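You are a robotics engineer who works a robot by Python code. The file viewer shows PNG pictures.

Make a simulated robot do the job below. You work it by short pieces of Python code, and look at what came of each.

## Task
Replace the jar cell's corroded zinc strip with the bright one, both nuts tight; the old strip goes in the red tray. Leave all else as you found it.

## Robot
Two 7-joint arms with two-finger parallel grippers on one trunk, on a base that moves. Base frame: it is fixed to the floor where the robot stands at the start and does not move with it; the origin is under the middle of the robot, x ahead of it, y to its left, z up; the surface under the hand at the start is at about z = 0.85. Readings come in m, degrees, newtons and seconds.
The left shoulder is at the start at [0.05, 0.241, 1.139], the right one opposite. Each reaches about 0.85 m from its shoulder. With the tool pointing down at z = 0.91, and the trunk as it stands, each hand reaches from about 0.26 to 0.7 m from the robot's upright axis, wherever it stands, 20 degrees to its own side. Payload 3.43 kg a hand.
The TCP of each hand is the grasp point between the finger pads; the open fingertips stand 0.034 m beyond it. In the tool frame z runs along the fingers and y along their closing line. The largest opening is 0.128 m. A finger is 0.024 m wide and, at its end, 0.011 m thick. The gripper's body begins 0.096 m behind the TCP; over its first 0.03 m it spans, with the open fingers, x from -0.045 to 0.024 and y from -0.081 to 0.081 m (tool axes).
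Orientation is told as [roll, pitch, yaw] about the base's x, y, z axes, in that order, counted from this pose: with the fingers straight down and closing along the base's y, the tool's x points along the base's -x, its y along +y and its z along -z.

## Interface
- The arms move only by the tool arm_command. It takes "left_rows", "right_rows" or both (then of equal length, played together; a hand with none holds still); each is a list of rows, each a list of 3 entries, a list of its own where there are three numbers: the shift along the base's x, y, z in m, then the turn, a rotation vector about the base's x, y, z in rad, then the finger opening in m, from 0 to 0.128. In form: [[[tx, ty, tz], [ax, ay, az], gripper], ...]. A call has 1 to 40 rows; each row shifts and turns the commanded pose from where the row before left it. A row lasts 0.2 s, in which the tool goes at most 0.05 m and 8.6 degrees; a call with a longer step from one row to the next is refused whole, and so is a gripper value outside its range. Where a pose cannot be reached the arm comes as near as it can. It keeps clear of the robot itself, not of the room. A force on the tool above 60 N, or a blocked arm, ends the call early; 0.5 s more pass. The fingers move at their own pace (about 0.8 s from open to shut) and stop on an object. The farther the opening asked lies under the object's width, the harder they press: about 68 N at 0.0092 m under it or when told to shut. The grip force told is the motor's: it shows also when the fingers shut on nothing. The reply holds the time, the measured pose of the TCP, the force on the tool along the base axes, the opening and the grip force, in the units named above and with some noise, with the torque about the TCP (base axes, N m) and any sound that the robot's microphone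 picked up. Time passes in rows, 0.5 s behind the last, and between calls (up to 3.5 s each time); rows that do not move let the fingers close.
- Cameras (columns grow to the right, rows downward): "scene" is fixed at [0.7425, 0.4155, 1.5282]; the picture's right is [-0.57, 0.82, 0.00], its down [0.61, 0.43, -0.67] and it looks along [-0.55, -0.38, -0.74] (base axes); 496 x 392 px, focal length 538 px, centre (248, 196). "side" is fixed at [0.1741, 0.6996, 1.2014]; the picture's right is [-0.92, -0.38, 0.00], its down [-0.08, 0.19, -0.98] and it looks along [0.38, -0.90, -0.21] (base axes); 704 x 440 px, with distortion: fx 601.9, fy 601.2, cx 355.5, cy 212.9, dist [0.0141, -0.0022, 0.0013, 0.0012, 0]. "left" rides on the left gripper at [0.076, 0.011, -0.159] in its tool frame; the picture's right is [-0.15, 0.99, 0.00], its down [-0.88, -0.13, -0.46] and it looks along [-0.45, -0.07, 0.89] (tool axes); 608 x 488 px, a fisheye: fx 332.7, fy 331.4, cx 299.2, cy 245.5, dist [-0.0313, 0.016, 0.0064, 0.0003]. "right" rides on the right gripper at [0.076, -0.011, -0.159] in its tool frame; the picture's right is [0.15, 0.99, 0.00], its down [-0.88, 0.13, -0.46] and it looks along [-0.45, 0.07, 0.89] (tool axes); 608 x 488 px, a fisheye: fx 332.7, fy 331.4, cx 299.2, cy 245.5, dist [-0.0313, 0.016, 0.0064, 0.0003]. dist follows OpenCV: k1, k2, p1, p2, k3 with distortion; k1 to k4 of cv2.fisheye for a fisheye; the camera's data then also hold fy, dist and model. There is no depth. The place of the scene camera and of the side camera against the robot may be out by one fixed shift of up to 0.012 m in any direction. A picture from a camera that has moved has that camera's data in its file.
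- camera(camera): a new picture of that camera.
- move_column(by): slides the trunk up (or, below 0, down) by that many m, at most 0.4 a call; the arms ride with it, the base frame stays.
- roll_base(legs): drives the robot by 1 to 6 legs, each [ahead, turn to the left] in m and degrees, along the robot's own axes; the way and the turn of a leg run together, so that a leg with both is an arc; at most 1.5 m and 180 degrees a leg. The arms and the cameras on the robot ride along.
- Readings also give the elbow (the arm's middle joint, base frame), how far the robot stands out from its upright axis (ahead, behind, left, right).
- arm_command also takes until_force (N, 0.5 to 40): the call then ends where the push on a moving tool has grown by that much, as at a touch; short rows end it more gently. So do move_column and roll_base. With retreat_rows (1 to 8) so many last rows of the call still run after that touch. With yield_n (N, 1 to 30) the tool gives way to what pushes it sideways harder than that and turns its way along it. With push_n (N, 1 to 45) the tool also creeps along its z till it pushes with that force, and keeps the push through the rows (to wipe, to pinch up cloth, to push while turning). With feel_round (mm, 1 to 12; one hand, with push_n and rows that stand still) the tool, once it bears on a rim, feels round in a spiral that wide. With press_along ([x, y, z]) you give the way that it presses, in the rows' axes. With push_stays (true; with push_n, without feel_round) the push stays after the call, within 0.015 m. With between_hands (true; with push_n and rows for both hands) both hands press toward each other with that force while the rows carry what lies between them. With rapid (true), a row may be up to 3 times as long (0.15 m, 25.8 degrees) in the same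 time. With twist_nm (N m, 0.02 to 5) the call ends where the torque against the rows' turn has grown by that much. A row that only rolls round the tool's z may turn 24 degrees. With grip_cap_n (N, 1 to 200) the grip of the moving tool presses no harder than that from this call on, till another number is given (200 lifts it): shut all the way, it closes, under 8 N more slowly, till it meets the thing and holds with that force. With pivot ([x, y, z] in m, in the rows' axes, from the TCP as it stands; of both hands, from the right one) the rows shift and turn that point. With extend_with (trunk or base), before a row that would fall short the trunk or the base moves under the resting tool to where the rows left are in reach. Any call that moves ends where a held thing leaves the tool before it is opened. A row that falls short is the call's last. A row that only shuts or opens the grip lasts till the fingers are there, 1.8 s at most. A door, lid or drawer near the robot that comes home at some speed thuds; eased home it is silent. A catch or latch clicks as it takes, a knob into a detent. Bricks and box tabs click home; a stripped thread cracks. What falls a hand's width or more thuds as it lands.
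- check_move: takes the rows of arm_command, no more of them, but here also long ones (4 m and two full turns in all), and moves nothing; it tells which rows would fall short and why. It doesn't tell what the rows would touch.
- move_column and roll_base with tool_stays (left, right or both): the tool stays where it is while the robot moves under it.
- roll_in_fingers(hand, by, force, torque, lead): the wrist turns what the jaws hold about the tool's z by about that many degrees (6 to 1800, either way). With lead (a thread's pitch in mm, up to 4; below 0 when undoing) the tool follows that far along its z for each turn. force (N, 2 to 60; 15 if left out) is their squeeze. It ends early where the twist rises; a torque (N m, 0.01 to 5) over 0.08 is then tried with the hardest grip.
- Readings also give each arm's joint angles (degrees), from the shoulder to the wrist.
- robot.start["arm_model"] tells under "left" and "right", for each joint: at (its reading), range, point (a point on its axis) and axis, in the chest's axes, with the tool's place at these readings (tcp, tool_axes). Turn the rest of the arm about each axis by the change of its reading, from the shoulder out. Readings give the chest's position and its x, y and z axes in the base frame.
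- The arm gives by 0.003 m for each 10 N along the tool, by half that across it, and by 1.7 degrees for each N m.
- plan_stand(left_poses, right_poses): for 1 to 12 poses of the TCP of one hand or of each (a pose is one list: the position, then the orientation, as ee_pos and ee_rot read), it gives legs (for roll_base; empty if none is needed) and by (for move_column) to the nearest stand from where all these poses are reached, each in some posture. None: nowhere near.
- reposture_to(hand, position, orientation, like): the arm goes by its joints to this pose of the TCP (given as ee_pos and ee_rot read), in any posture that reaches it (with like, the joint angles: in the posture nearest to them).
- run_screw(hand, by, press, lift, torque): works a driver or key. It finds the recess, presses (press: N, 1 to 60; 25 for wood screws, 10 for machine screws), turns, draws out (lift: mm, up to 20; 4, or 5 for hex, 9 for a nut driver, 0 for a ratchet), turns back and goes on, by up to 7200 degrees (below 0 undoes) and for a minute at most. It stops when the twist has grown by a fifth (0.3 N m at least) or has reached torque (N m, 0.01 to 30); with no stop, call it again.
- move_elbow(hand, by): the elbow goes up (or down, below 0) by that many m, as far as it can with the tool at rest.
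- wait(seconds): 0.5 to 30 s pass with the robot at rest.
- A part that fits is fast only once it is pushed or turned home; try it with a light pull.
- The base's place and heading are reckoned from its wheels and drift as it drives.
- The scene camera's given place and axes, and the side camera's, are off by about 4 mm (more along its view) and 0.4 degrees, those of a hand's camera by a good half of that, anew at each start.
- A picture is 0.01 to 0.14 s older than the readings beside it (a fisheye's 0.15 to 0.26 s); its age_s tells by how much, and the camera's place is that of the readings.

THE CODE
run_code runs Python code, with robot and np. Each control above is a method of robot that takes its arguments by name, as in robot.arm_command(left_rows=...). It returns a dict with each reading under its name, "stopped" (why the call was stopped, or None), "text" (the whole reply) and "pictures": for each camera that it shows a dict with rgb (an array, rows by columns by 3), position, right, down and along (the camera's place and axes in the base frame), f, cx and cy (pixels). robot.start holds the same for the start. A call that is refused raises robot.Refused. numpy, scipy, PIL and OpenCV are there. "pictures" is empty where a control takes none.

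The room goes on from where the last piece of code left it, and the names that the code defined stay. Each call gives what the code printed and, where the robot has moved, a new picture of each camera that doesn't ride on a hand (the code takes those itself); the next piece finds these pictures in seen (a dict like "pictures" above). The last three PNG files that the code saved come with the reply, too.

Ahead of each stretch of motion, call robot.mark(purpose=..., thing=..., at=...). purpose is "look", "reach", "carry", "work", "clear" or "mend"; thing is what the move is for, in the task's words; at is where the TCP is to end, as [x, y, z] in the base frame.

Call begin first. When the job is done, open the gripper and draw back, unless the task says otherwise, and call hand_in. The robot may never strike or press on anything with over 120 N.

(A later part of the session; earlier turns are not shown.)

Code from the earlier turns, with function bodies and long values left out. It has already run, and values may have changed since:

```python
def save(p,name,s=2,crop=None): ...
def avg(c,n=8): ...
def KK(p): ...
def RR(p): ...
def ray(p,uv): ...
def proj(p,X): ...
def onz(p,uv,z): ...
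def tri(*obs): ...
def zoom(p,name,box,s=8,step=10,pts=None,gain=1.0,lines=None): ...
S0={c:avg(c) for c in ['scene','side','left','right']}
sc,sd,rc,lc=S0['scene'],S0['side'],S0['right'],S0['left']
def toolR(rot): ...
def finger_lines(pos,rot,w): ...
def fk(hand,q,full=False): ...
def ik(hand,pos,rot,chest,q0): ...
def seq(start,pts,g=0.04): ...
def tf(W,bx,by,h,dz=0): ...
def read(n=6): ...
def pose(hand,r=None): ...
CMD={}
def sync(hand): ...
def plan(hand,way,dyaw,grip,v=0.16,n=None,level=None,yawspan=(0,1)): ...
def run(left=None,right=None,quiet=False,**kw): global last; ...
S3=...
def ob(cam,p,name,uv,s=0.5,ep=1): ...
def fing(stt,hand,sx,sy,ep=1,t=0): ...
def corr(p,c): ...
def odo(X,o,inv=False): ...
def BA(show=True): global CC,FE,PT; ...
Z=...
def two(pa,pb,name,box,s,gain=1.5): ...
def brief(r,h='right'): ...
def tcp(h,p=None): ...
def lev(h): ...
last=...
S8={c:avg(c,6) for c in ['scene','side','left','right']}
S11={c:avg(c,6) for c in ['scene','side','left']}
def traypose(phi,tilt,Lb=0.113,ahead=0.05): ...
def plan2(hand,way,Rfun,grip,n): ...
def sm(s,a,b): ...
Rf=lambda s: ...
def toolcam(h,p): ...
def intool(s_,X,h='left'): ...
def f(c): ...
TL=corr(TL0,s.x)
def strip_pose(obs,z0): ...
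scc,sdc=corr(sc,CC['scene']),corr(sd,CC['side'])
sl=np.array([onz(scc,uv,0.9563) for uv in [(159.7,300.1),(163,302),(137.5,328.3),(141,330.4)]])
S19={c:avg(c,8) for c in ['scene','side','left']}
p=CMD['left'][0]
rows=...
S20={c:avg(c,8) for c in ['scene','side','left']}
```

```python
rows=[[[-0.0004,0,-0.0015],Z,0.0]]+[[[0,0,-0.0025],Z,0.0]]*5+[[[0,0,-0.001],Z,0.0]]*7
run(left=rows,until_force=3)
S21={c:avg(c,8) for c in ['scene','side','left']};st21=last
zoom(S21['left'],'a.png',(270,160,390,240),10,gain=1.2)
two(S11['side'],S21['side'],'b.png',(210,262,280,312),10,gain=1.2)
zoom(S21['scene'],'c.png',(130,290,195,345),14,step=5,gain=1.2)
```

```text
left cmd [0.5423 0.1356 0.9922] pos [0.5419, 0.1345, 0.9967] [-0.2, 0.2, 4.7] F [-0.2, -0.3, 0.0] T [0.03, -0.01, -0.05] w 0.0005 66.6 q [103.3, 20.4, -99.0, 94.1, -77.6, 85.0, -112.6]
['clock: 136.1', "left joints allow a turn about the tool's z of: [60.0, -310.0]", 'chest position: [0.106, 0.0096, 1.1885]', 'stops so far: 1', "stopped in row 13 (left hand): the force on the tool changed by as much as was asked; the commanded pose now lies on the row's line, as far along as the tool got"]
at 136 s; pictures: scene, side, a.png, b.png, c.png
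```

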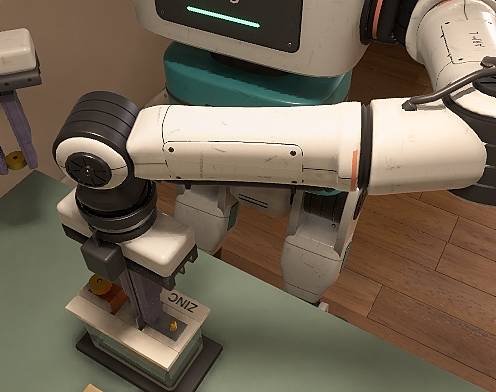

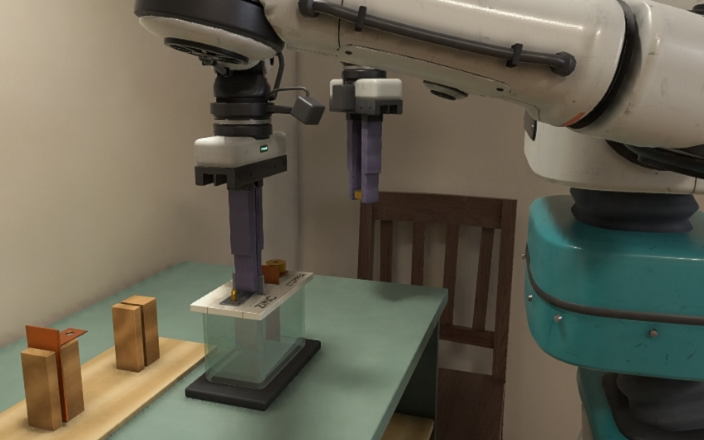

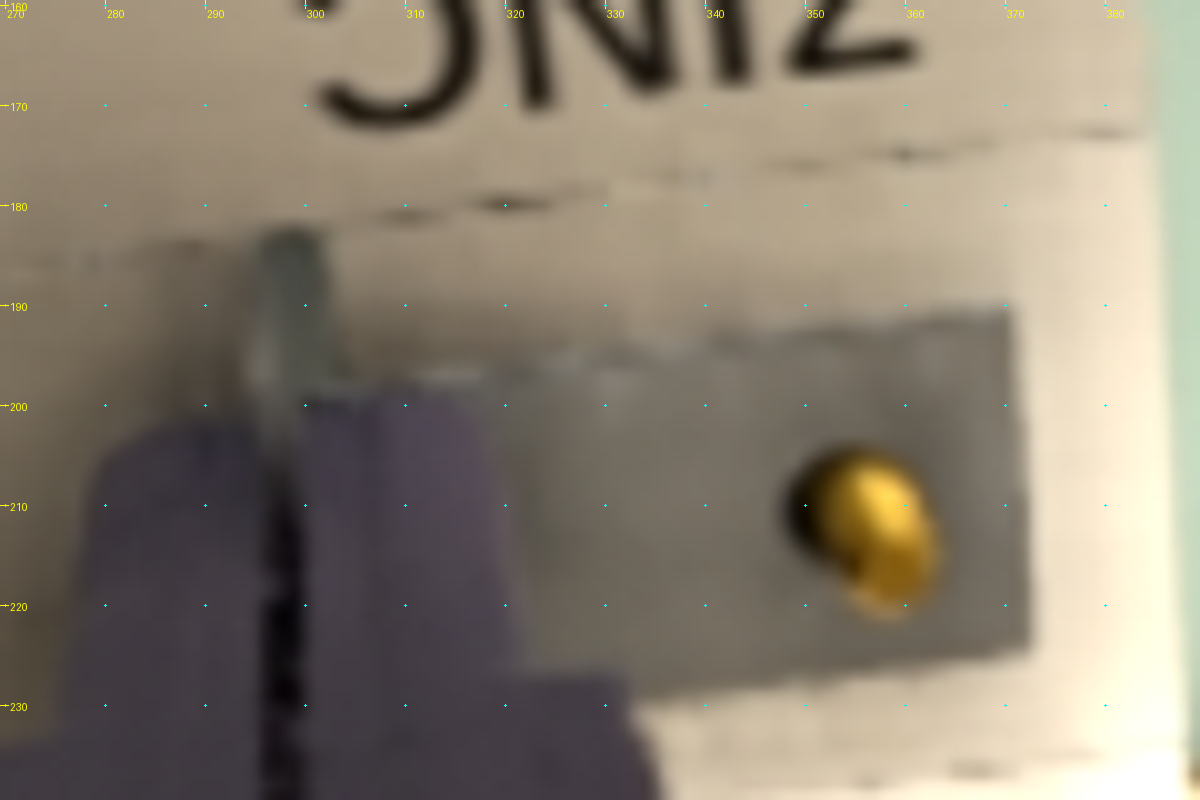

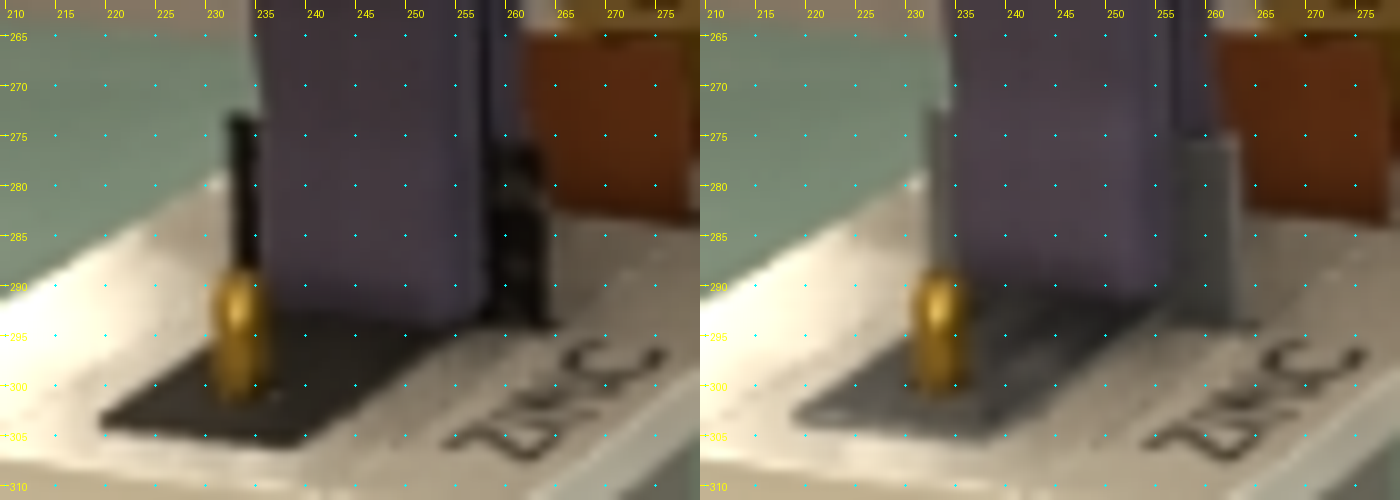

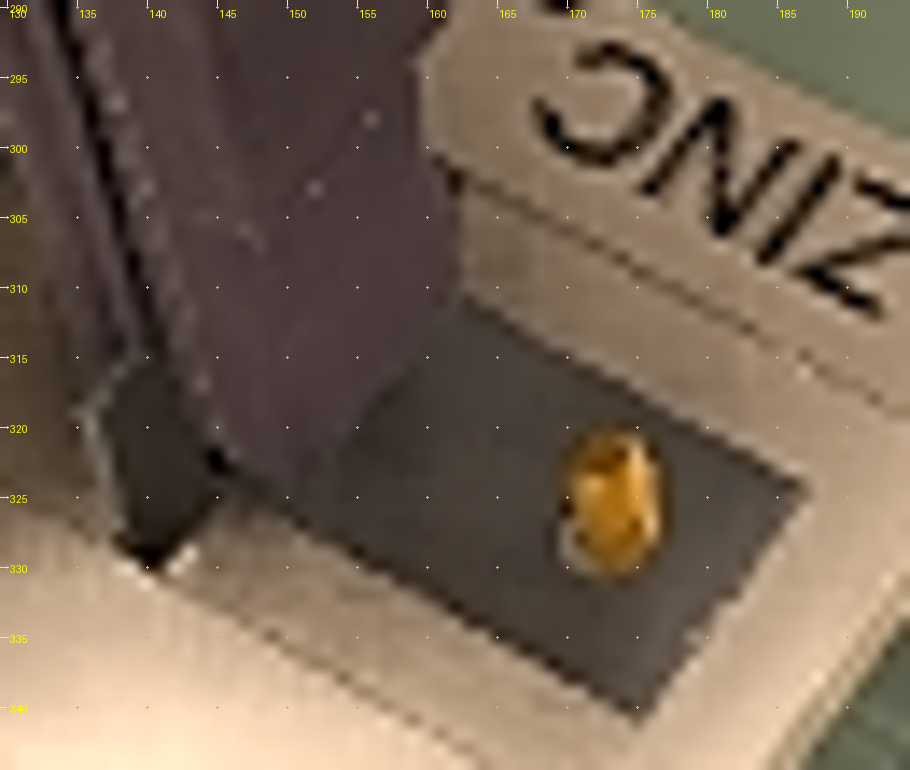

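```python
robot.mark(purpose="clear",thing="bright zinc strip",at=[0.52,0.42,1.11])
p=CMD['left'][0]
run(left=[[Z,Z,0.016]]*2+plan('left',[p+[0,0,0.032]],0,0.016,n=3))
robot.mark(purpose="carry",thing="zinc nut onto its post",at=[0.5382,0.1686,1.015])
ll=plan('left',[[0.54,0.16,1.06],[0.535,0.24,1.09],[0.52,0.42,1.11]],0,lambda s:0.016 if s<0.15 else 0.08,n=13)+[[Z,Z,0.08]]*6
rr=[[Z,Z,0.0]]*2+plan('right',[[0.525,0.06,1.06],[0.537,0.16,1.042],[0.5382,0.1686,1.015]],0,0.0,n=15)+[[Z,Z,0.0]]*2
run(left=ll,right=rr)
S22={c:avg(c,8) for c in ['scene','side','left','right']};st22=last
two(S8['right'],S22['right'],'a.png',(255,180,335,255),9,gain=1.4)
zoom(S22['side'],'b.png',(205,255,280,312),15,step=5,gain=1.5)
zoom(S22['scene'],'c.png',(135,285,200,345),15,step=5,gain=1.7)
```

```text
left cmd [0.5419 0.1345 1.0287] pos [0.5425, 0.1328, 1.028] [-0.1, 0.0, 4.6] F [0.5, 0.1, -0.1] T [-0.01, -0.06, 0.0] w 0.0157 0.0 q [105.9, 20.4, -96.7, 93.0, -75.0, 88.2, -113.3]
['clock: 137.9', "left joints allow a turn about the tool's z of: [60.0, -310.0]", 'chest position: [0.106, 0.0096, 1.1885]', 'stops so far: 1']
left cmd [0.52 0.42 1.11] pos [0.5197, 0.419, 1.1102] [-0.3, 0.0, 4.7] F [0.5, -0.5, 0.2] T [-0.03, 0.02, -0.04] w 0.0796 0.1 q [114.0, 55.6, -95.1, 89.0, -76.4, 104.7, -150.2]
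right cmd [0.5382 0.1686 1.015 ] pos [0.5397, 0.1676, 1.0144] [0.0, 0.1, 53.0] F [0.0, 0.2, -0.6] T [-0.03, 0.03, 0.0] w 0.0247 20.3 q [95.2, -4.7, -85.1, 70.0, -86.7, 96.1, -148.5]
['clock: 141.8', "left joints allow a turn about the tool's z of: [20.0, -330.0]", "right joints allow a turn about the tool's z of: [320.0, -20.0]", 'chest position: [0.106, 0.0096, 1.1881]', 'stops so far: 1']
at 142 s; pictures: scene, side, a.png, b.png, c.png
```

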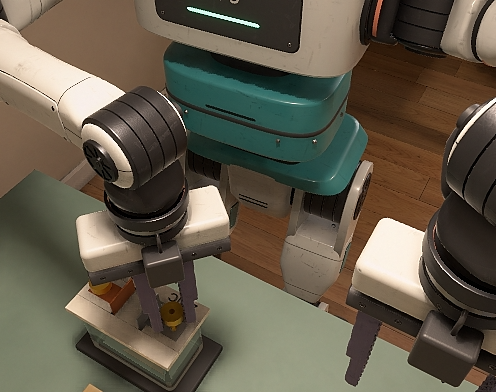

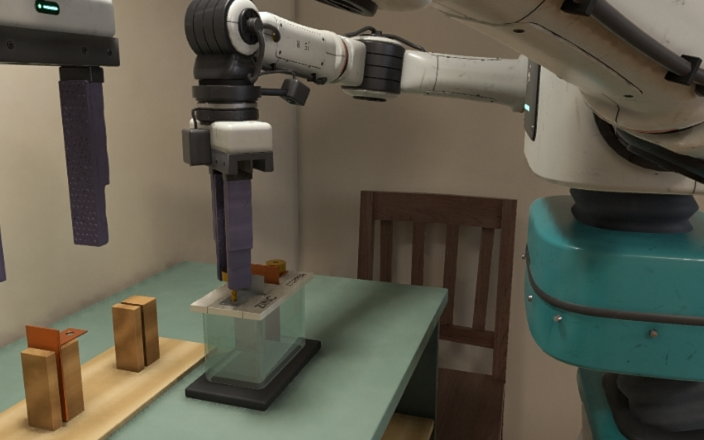

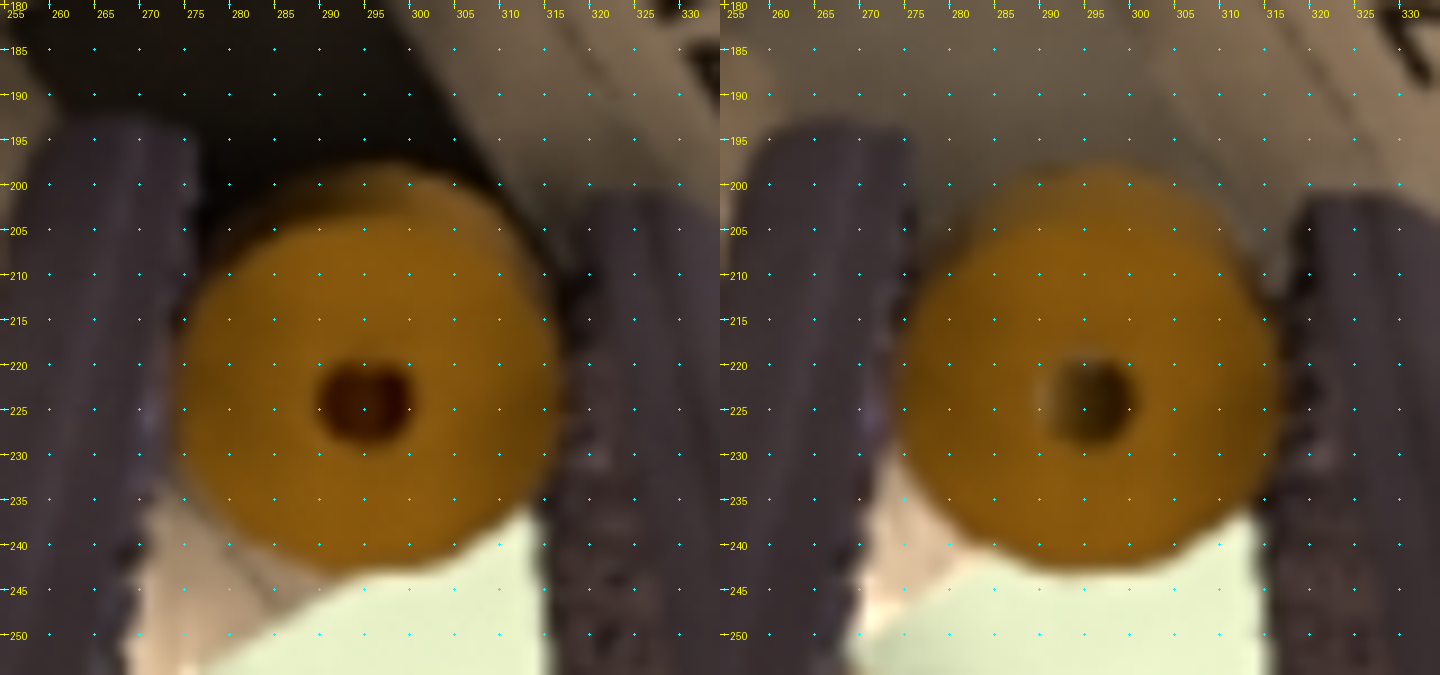

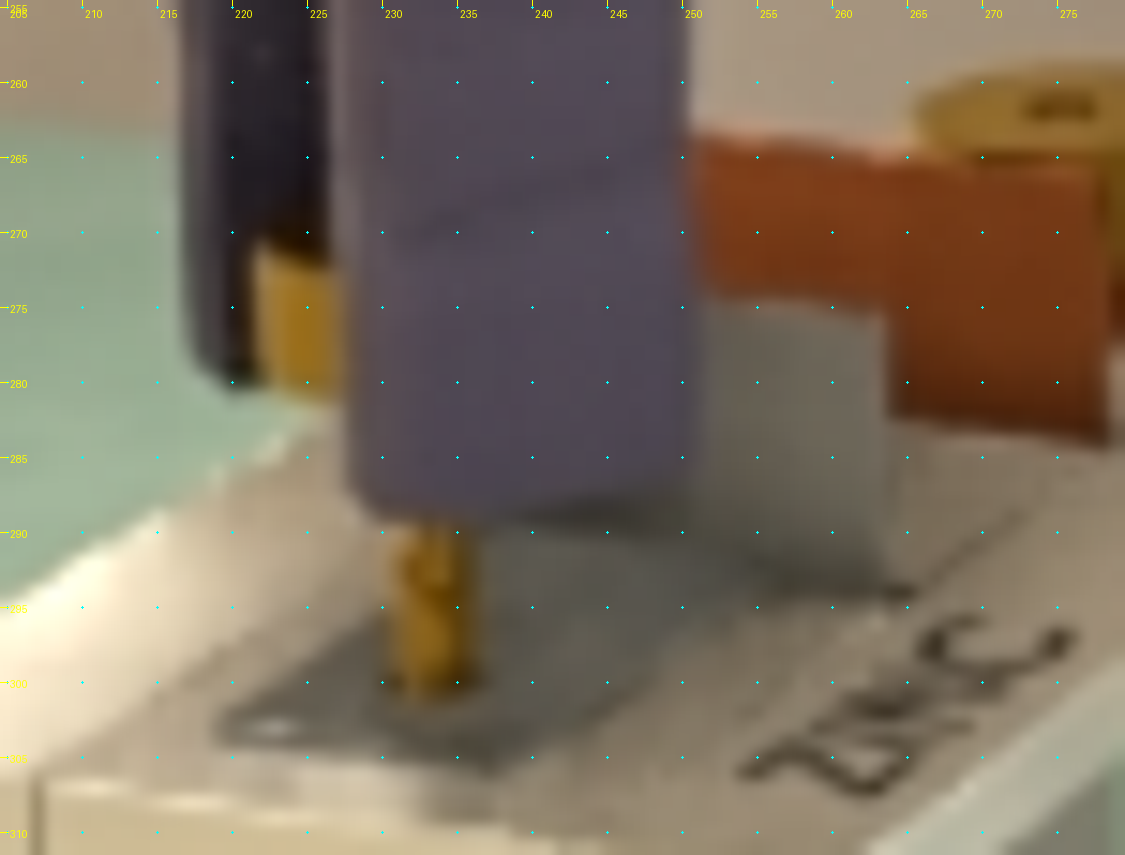

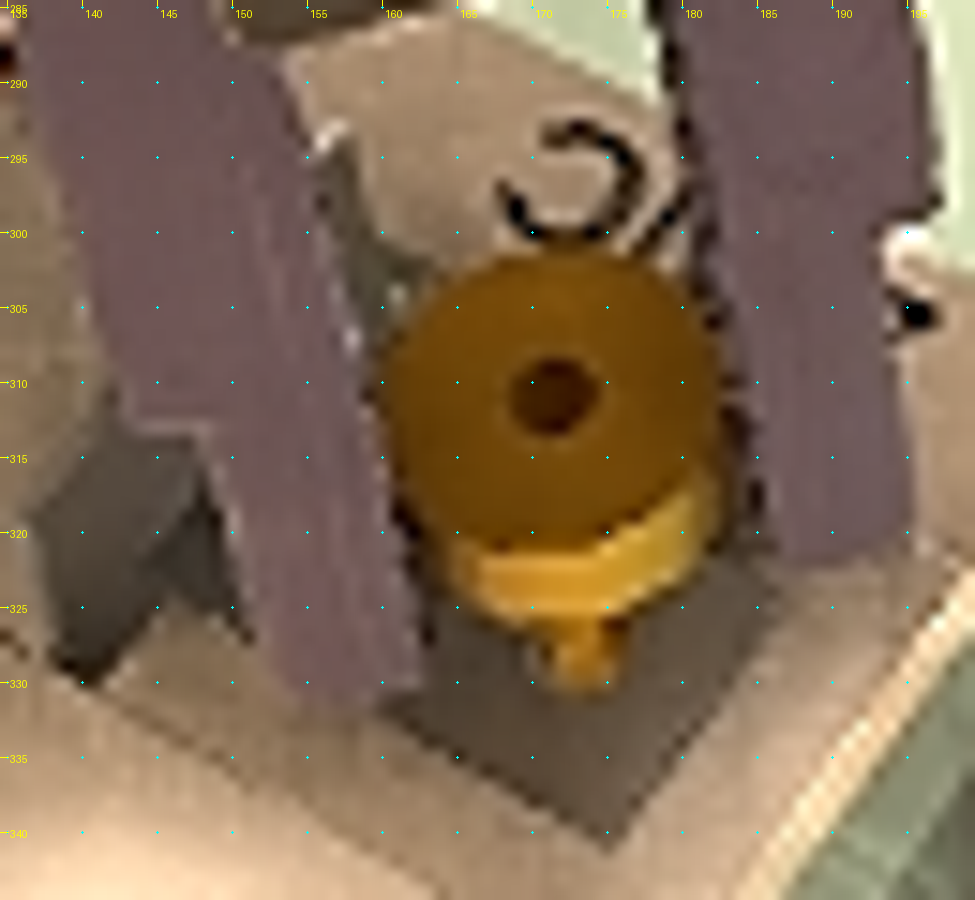

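```python
a=tri((scc,(171.4,311)),(sdc,(233.4,269.6)));b=tri((scc,(172.5,321.4)),(sdc,(233.6,288.2)));print(a,b)
dxy=(b[0]-a[0])[:2];print(dxy)
if np.linalg.norm(dxy)<0.002:
    rows=[[[float(dxy[0]),float(dxy[1]),-0.002],Z,0.0]]+[[[0,0,-0.002],Z,0.0]]*2+[[[0,0,-0.0012],Z,0.0]]*12
    run(right=rows,until_force=3)
S23={c:avg(c,8) for c in ['scene','side','left','right']};st23=last
two(S22['right'],S23['right'],'a.png',(255,180,335,255),9,gain=1.4)
two(S3['side'],S23['side'],'b.png',(210,265,255,310),14)
two(S0['scene'],S23['scene'],'c.png',(155,300,190,340),18)
```

```text
(array([0.5373, 0.169 , 0.9941]), [0.00011640410826753284, 0.00011640410826759527]) (array([0.5383, 0.1684, 0.9722]), [0.00020638171495648372, 0.00020638171495647347])
[ 0.0009 -0.0006]
right cmd [0.5391 0.168  0.9946] pos [0.5402, 0.1678, 0.9967] [0.0, 0.0, 53.0] F [-0.8, 0.1, -1.3] T [0.06, 0.02, -0.01] w 0.0247 20.0 q [93.5, -4.4, -86.3, 70.5, -87.8, 94.5, -148.5]
['clock: 145.1', "right joints allow a turn about the tool's z of: [320.0, -20.0]", 'chest position: [0.106, 0.0096, 1.1881]', 'stops so far: 1', "stopped in row 14 (right hand): the force on the tool changed by as much as was asked; the commanded pose now lies on the row's line, as far along as the tool got"]
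at 145 s; pictures: scene, side, a.png, b.png, c.png
```

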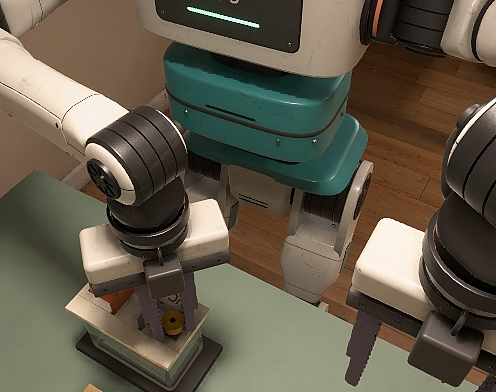

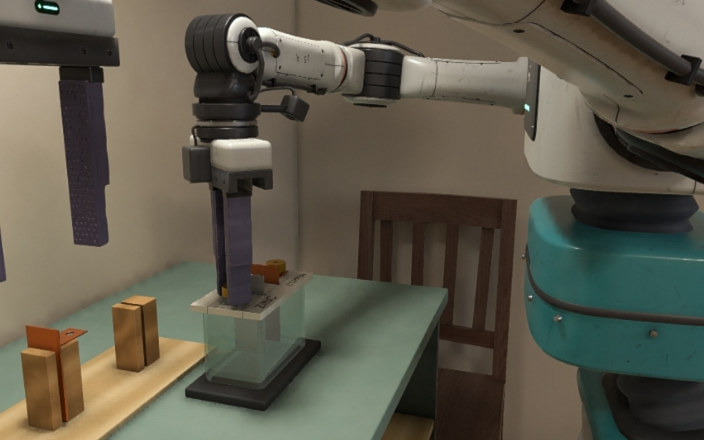

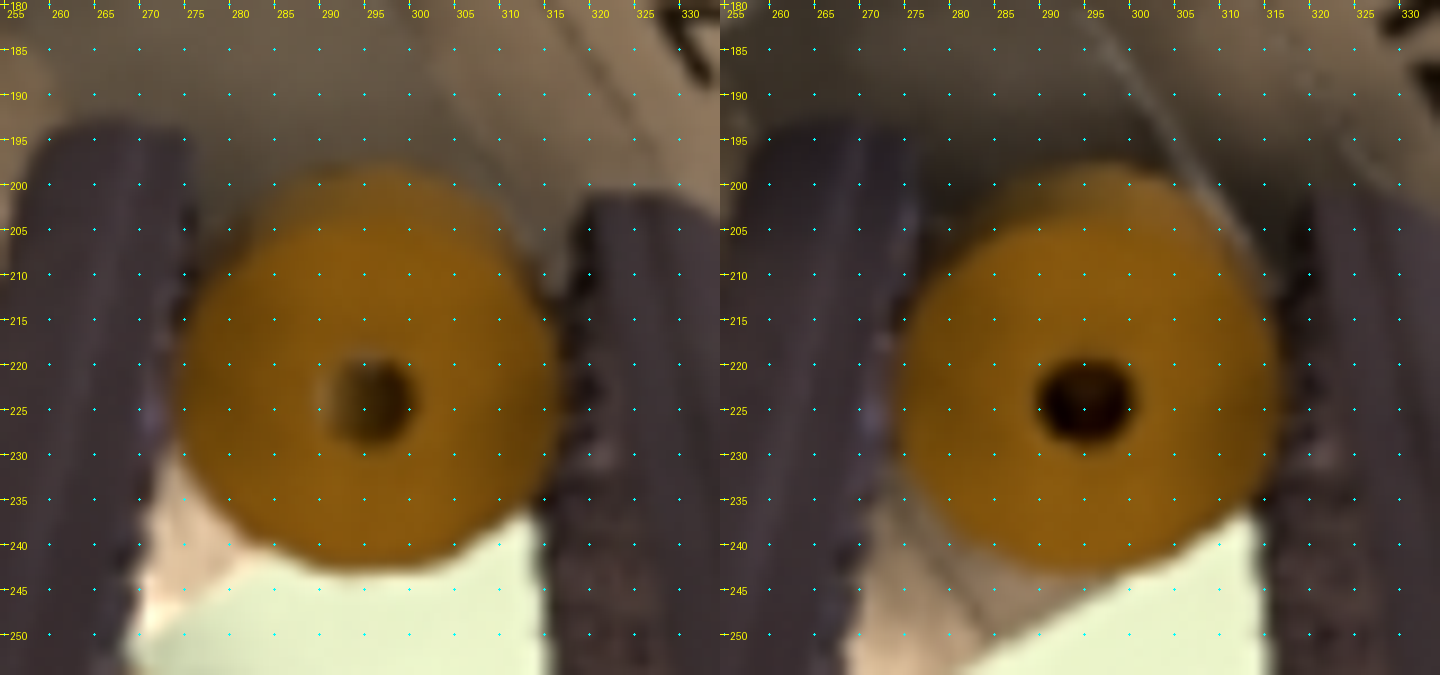

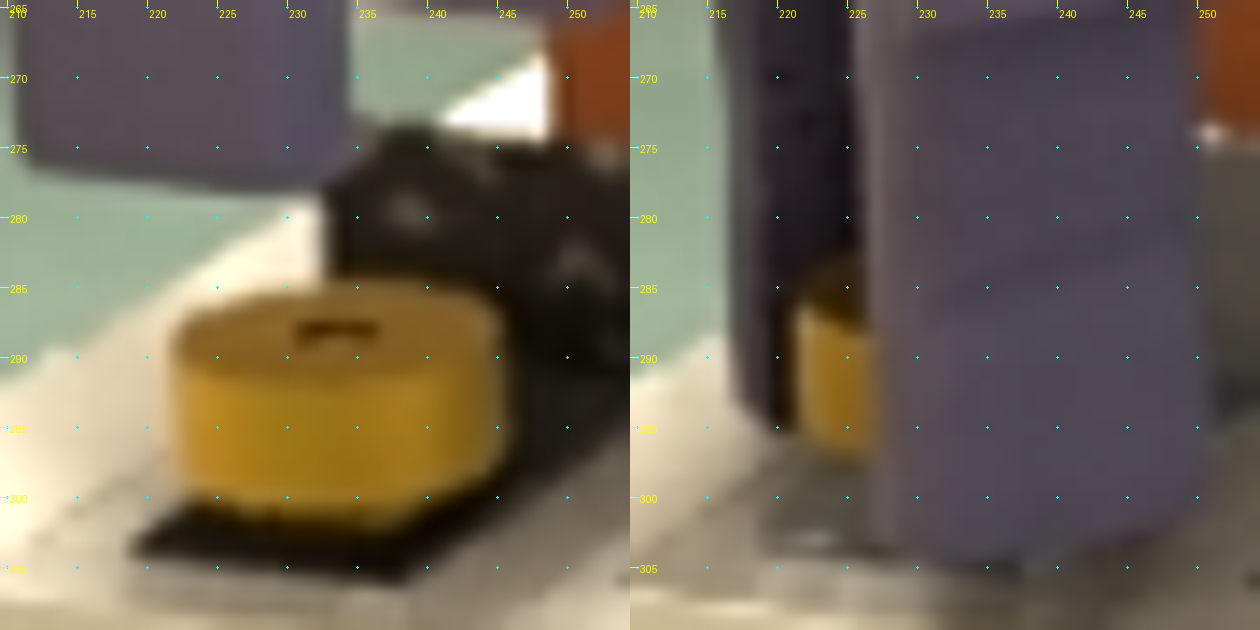

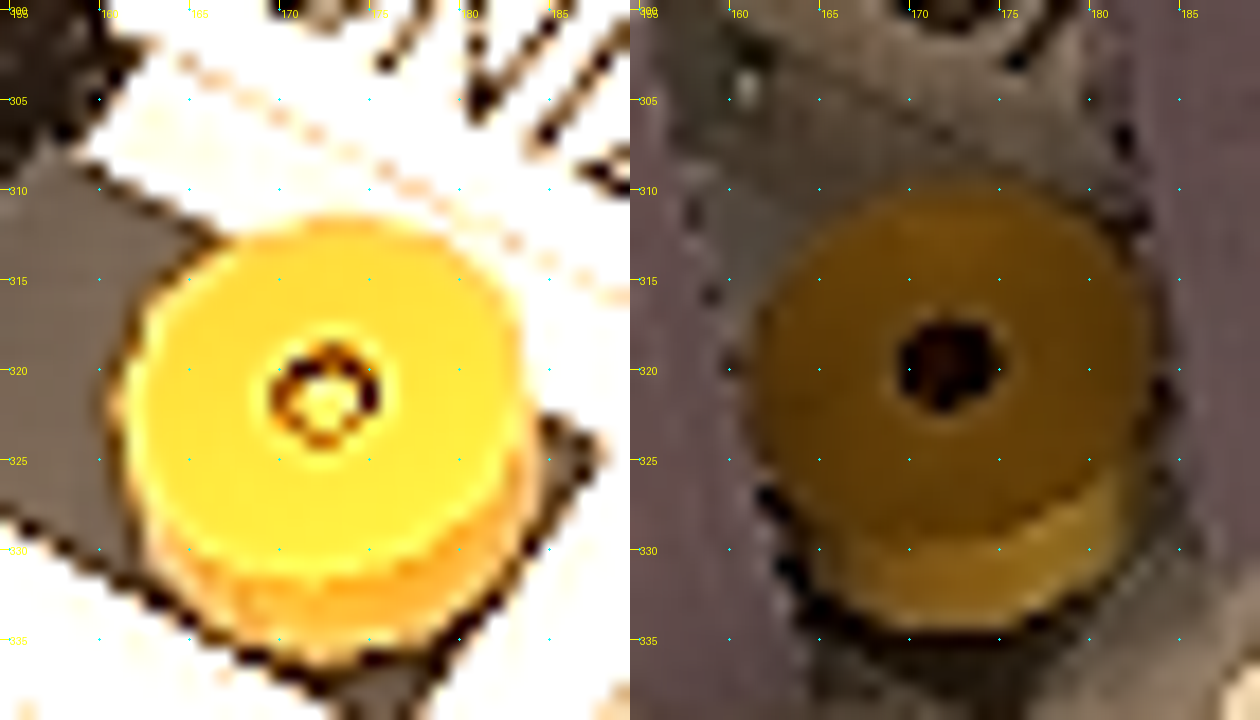

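```python
robot.mark(purpose="work",thing="zinc nut",at=[0.539,0.168,0.995])
def spin(h,deg,dz,g,step=20):
    n=int(np.ceil(abs(deg)/step));ax=CMD[h][1].apply([0,0,1.])
    return [[[0,0,dz/n],list(map(float,ax*np.radians(deg)/n)),g]]*n
rows=[[[0,0,-0.0008],Z,0.0]]+spin('right',-160,0,0.0)
print(robot.check_move(right_rows=rows)['text'])
run(right=rows,twist_nm=0.15)
if not last['stopped']:
    r=robot.roll_in_fingers(hand='right',by=720,force=20,lead=0.3);last=r;brief(r)
S24={c:avg(c,8) for c in ['scene','side','left','right']};st24=last
zoom(S24['right'],'a.png',(220,150,380,290),7,gain=1.6)
two(S3['side'],S24['side'],'b.png',(210,265,255,310),14)
two(S0['scene'],S24['scene'],'c.png',(155,300,190,340),18)
```

```text
every row is in reach
right cmd [0.5402 0.1678 0.9959] pos [0.5401, 0.1678, 0.9963] [0.0, 0.1, -107.2] F [-1.5, 2.6, 0.5] T [-0.03, -0.13, 0.03] w 0.0247 20.1 q [95.2, -4.2, -88.6, 70.7, -85.5, 92.6, 11.7]
['clock: 147.3', "right joints allow a turn about the tool's z of: [160.0, -180.0]", 'chest position: [0.1062, 0.0095, 1.1889]', 'stops so far: 1']
['clock: 179.7', 'right_ee_pos: [0.5397, 0.169, 0.9961]', 'right_ee_rot: [0.6, 0.1, -108.5]', 'right_contact_force: [0.5, 0.5, 0.2]', 'right_mean force: [0.09, 0.08, -0.27]', 'right_torque: [-0.02, -0.01, 0.03]', 'right_grip_width: 0.0391', 'right_grip_force: 0.1', 'right_joint angles: [95.7, -4.3, -89.5, 71.2, -85.3, 92.0, 13.4]', 'right_elbow: [0.4929, -0.128, 1.2183]', 'stops so far: 1', 'fingers rolled: 720.0', 'strokes: 6']
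at 180 s; pictures: scene, side, a.png, b.png, c.png
```

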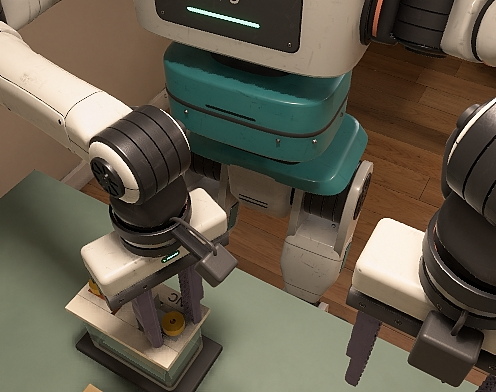

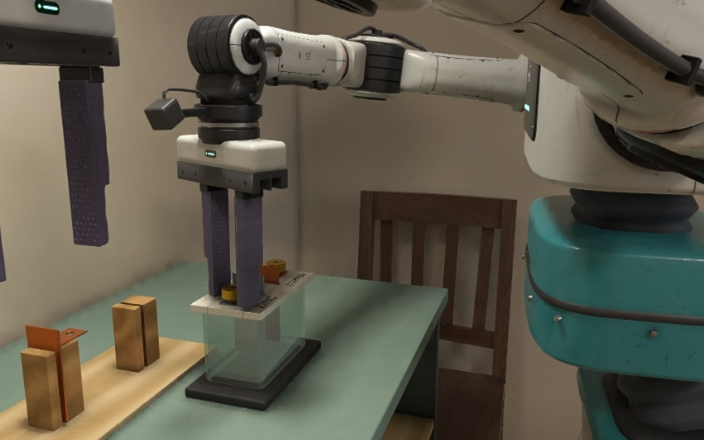

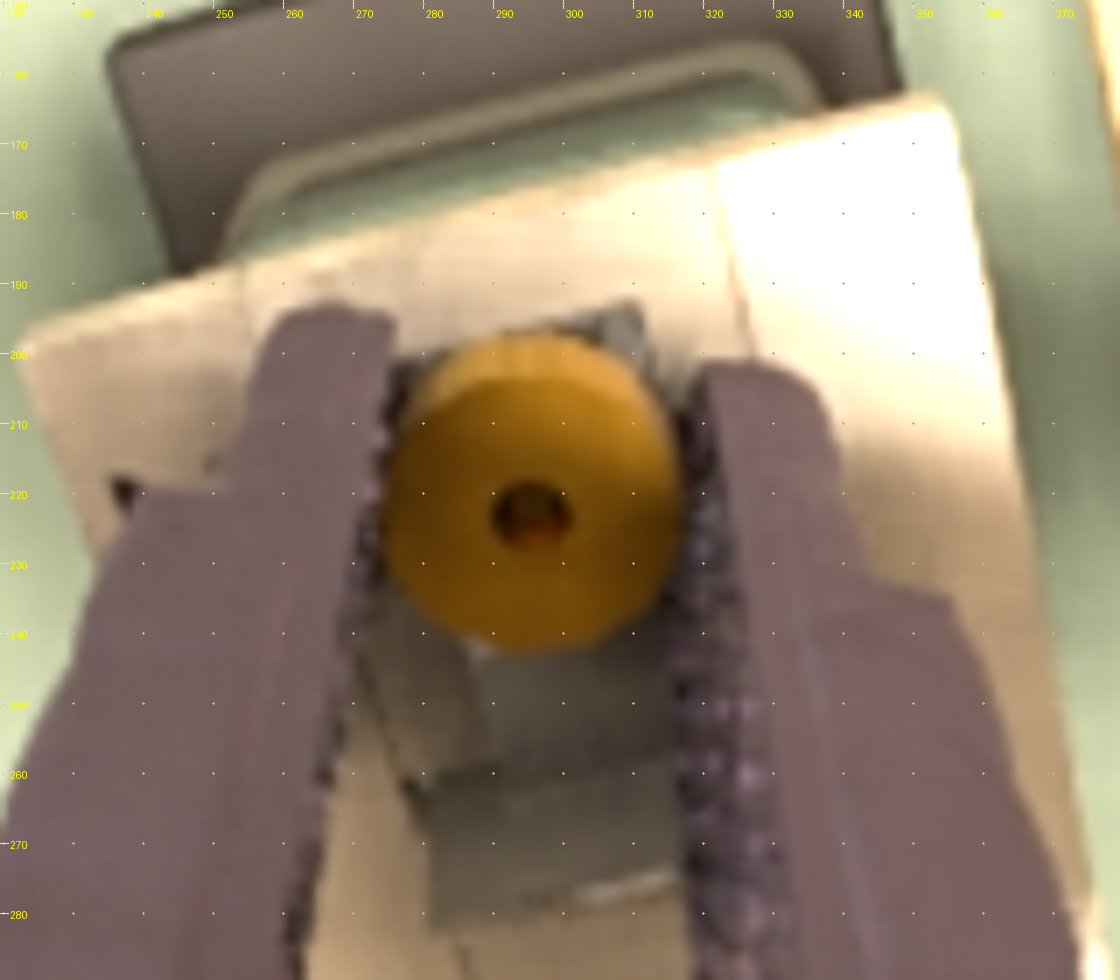

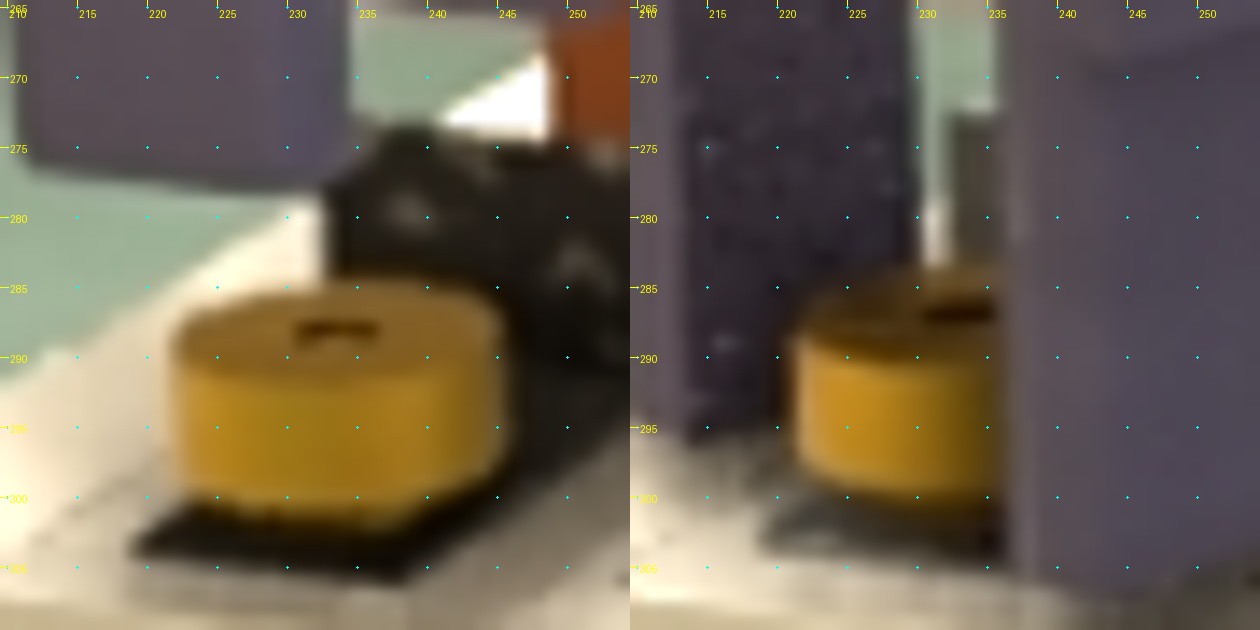

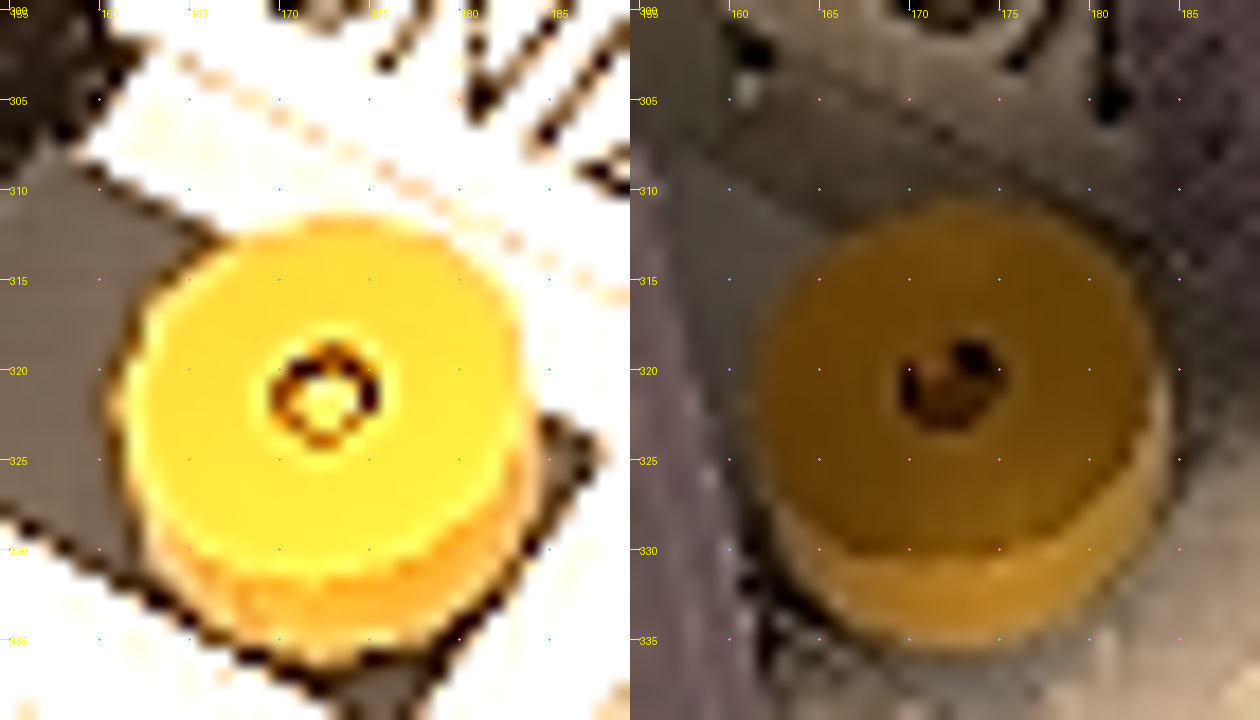

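```python
r=robot.roll_in_fingers(hand='right',by=900,force=20,torque=0.3,lead=0.5);last=r;brief(r)
S25={c:avg(c,8) for c in ['scene','side','left','right']};st25=last
zoom(S25['right'],'a.png',(220,150,380,290),7,gain=1.6)
two(S3['side'],S25['side'],'b.png',(210,265,255,310),14)
two(S0['scene'],S25['scene'],'c.png',(155,300,190,340),18)
```

```text
['clock: 212.3', 'right_ee_pos: [0.5397, 0.1685, 0.9948]', 'right_ee_rot: [0.3, 1.1, -138.7]', 'right_contact_force: [0.5, -0.1, -0.2]', 'right_mean force: [-0.18, 0.05, 0.15]', 'right_torque: [-0.04, 0.03, 0.01]', 'right_grip_width: 0.0395', 'right_grip_force: 0.1', 'right_joint angles: [96.3, -3.7, -90.4, 72.3, -84.8, 90.5, 44.1]', 'right_elbow: [0.4915, -0.1302, 1.2209]', 'stops so far: 1', 'fingers rolled: 568.0', 'strokes: 6', 'stopped: the twist at the wrist rose to the torque asked for']
at 212 s; pictures: scene, side, a.png, b.png, c.png
```

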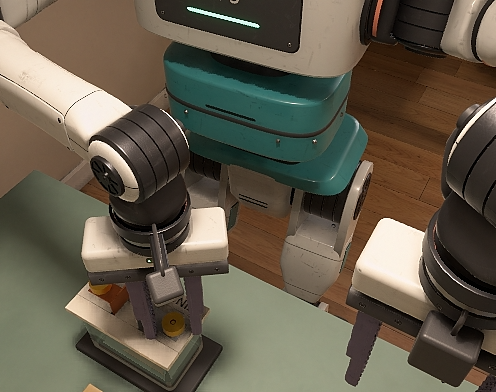

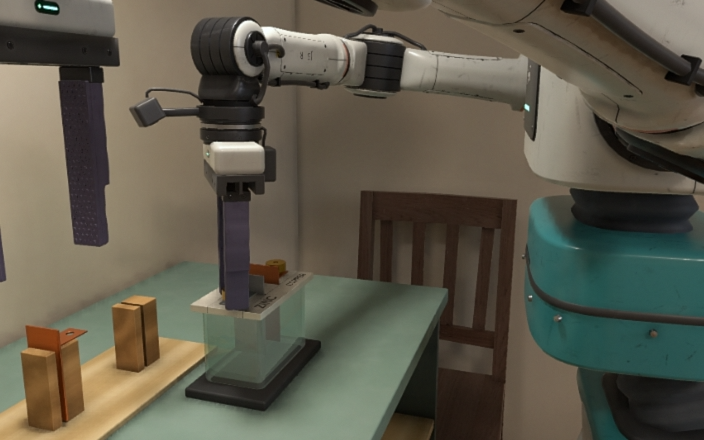

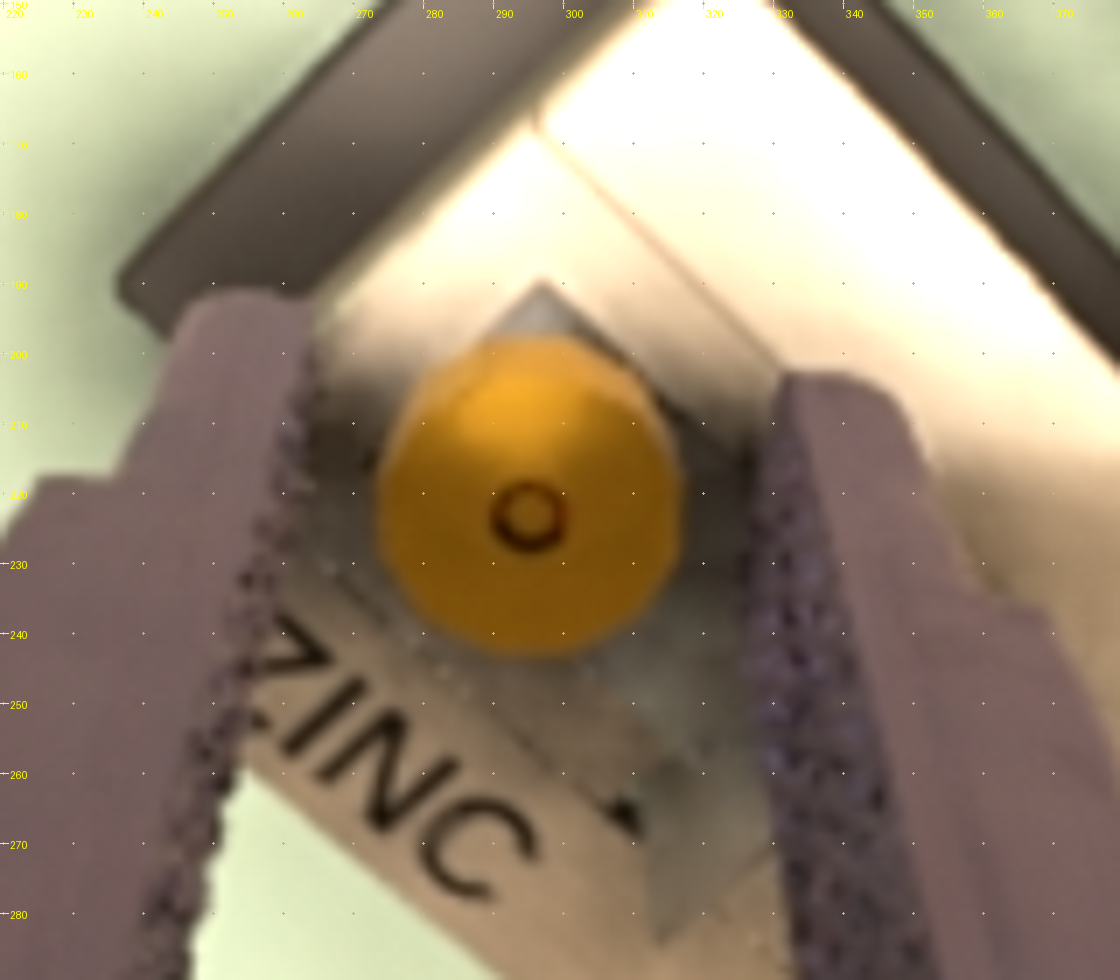

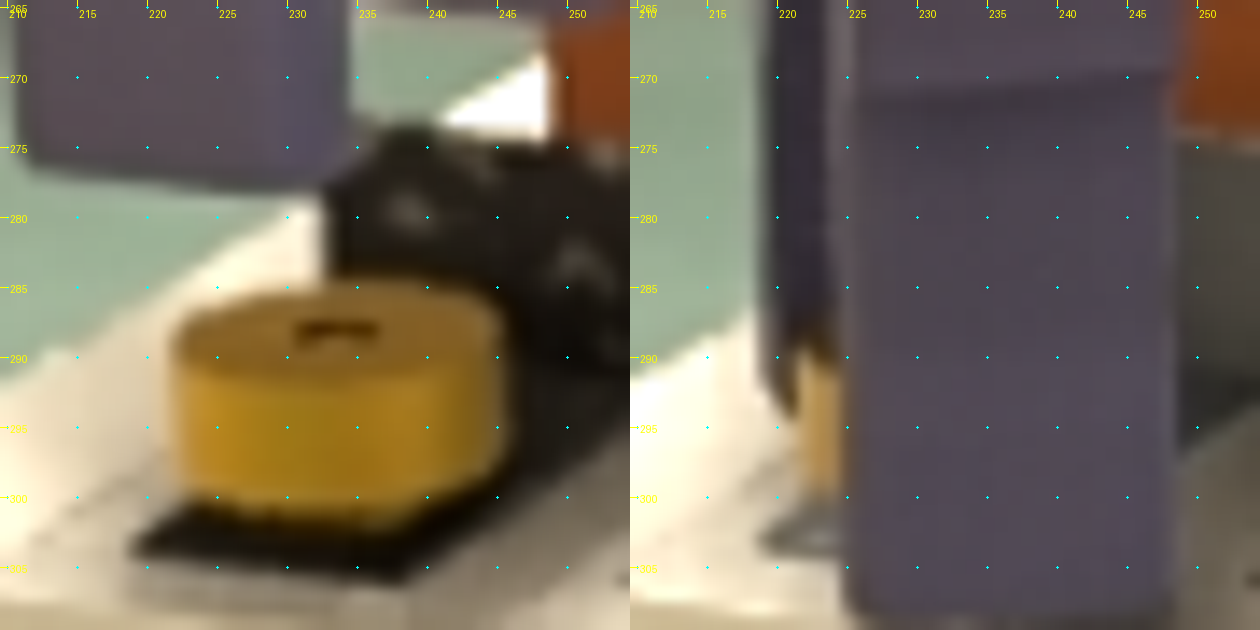

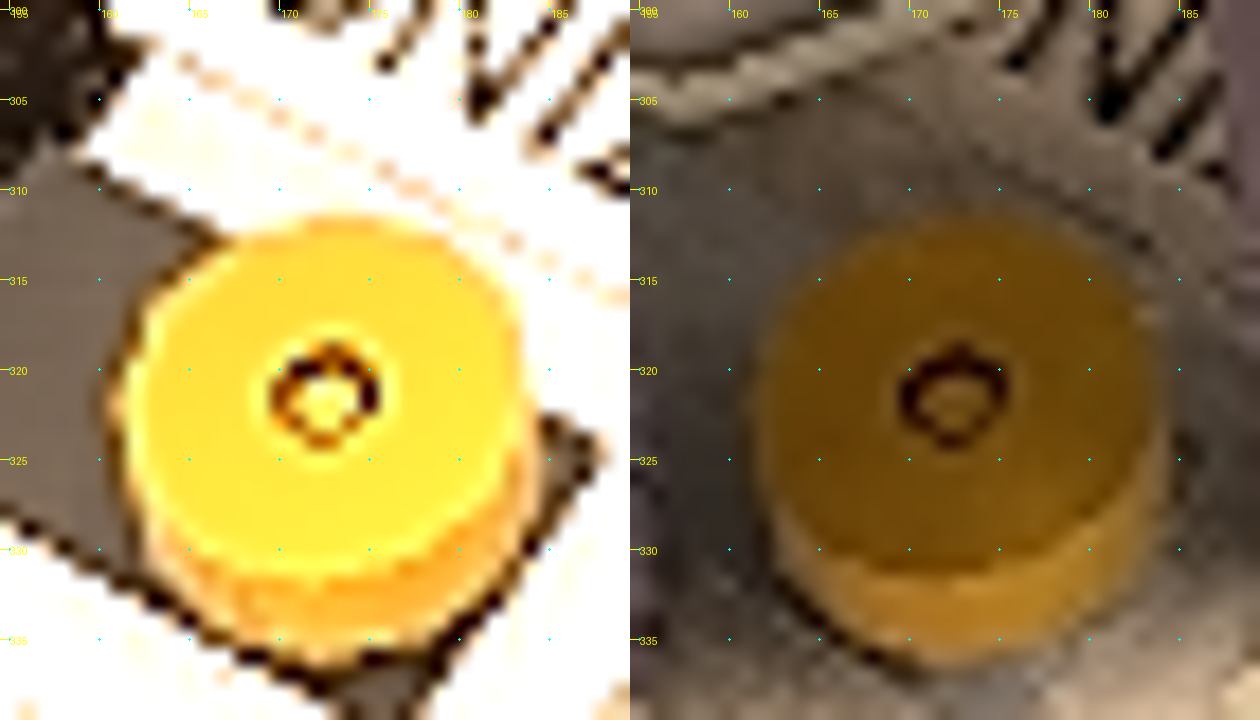

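```python
sync('right');p=CMD['right'][0]
tg=[0.5484,0.0608,0.996]
robot.mark(purpose="reach",thing="copper nut",at=tg)
rows=plan('right',[p+[0,0,0.026],[0.541,0.15,1.036],[0.547,0.078,1.036],[0.5484,0.0608,1.018]],53.7,lambda s:0.0395 if s<0.3 else 0.035,n=14,level=lev('right'),yawspan=(0.17,0.9))+[[Z,Z,0.035]]
run(right=rows)
S26={c:avg(c,8) for c in ['scene','side','left','right']};st26=last
TR=corr(toolcam('right',S26['right']),CC['right'])
zt=last['right_ee_pos'][2]-0.9725
zoom(TR,'a.png',(220,130,380,270),7,gain=1.4,pts=[[0,0,zt]])
print(proj(TR,[[0,0,zt],[0,0,0.023]]))
two(S0['side'],S26['side'],'b.png',(210,255,270,315),11)
```

```text
right cmd [0.5484 0.0608 1.018 ] pos [0.5481, 0.0598, 1.017] [-0.3, 0.6, -85.2] F [-1.0, 0.0, -0.4] T [0.05, -0.02, -0.01] w 0.0367 0.1 q [95.9, 16.2, -85.9, 91.4, -83.7, 95.1, -9.7]
['clock: 215.5', "right joints allow a turn about the tool's z of: [180.0, -160.0]", 'chest position: [0.1062, 0.0092, 1.189]', 'stops so far: 1']
[[295.2635 207.2888]
 [294.6261 219.6018]]
at 215 s; pictures: scene, side, a.png, b.png
```

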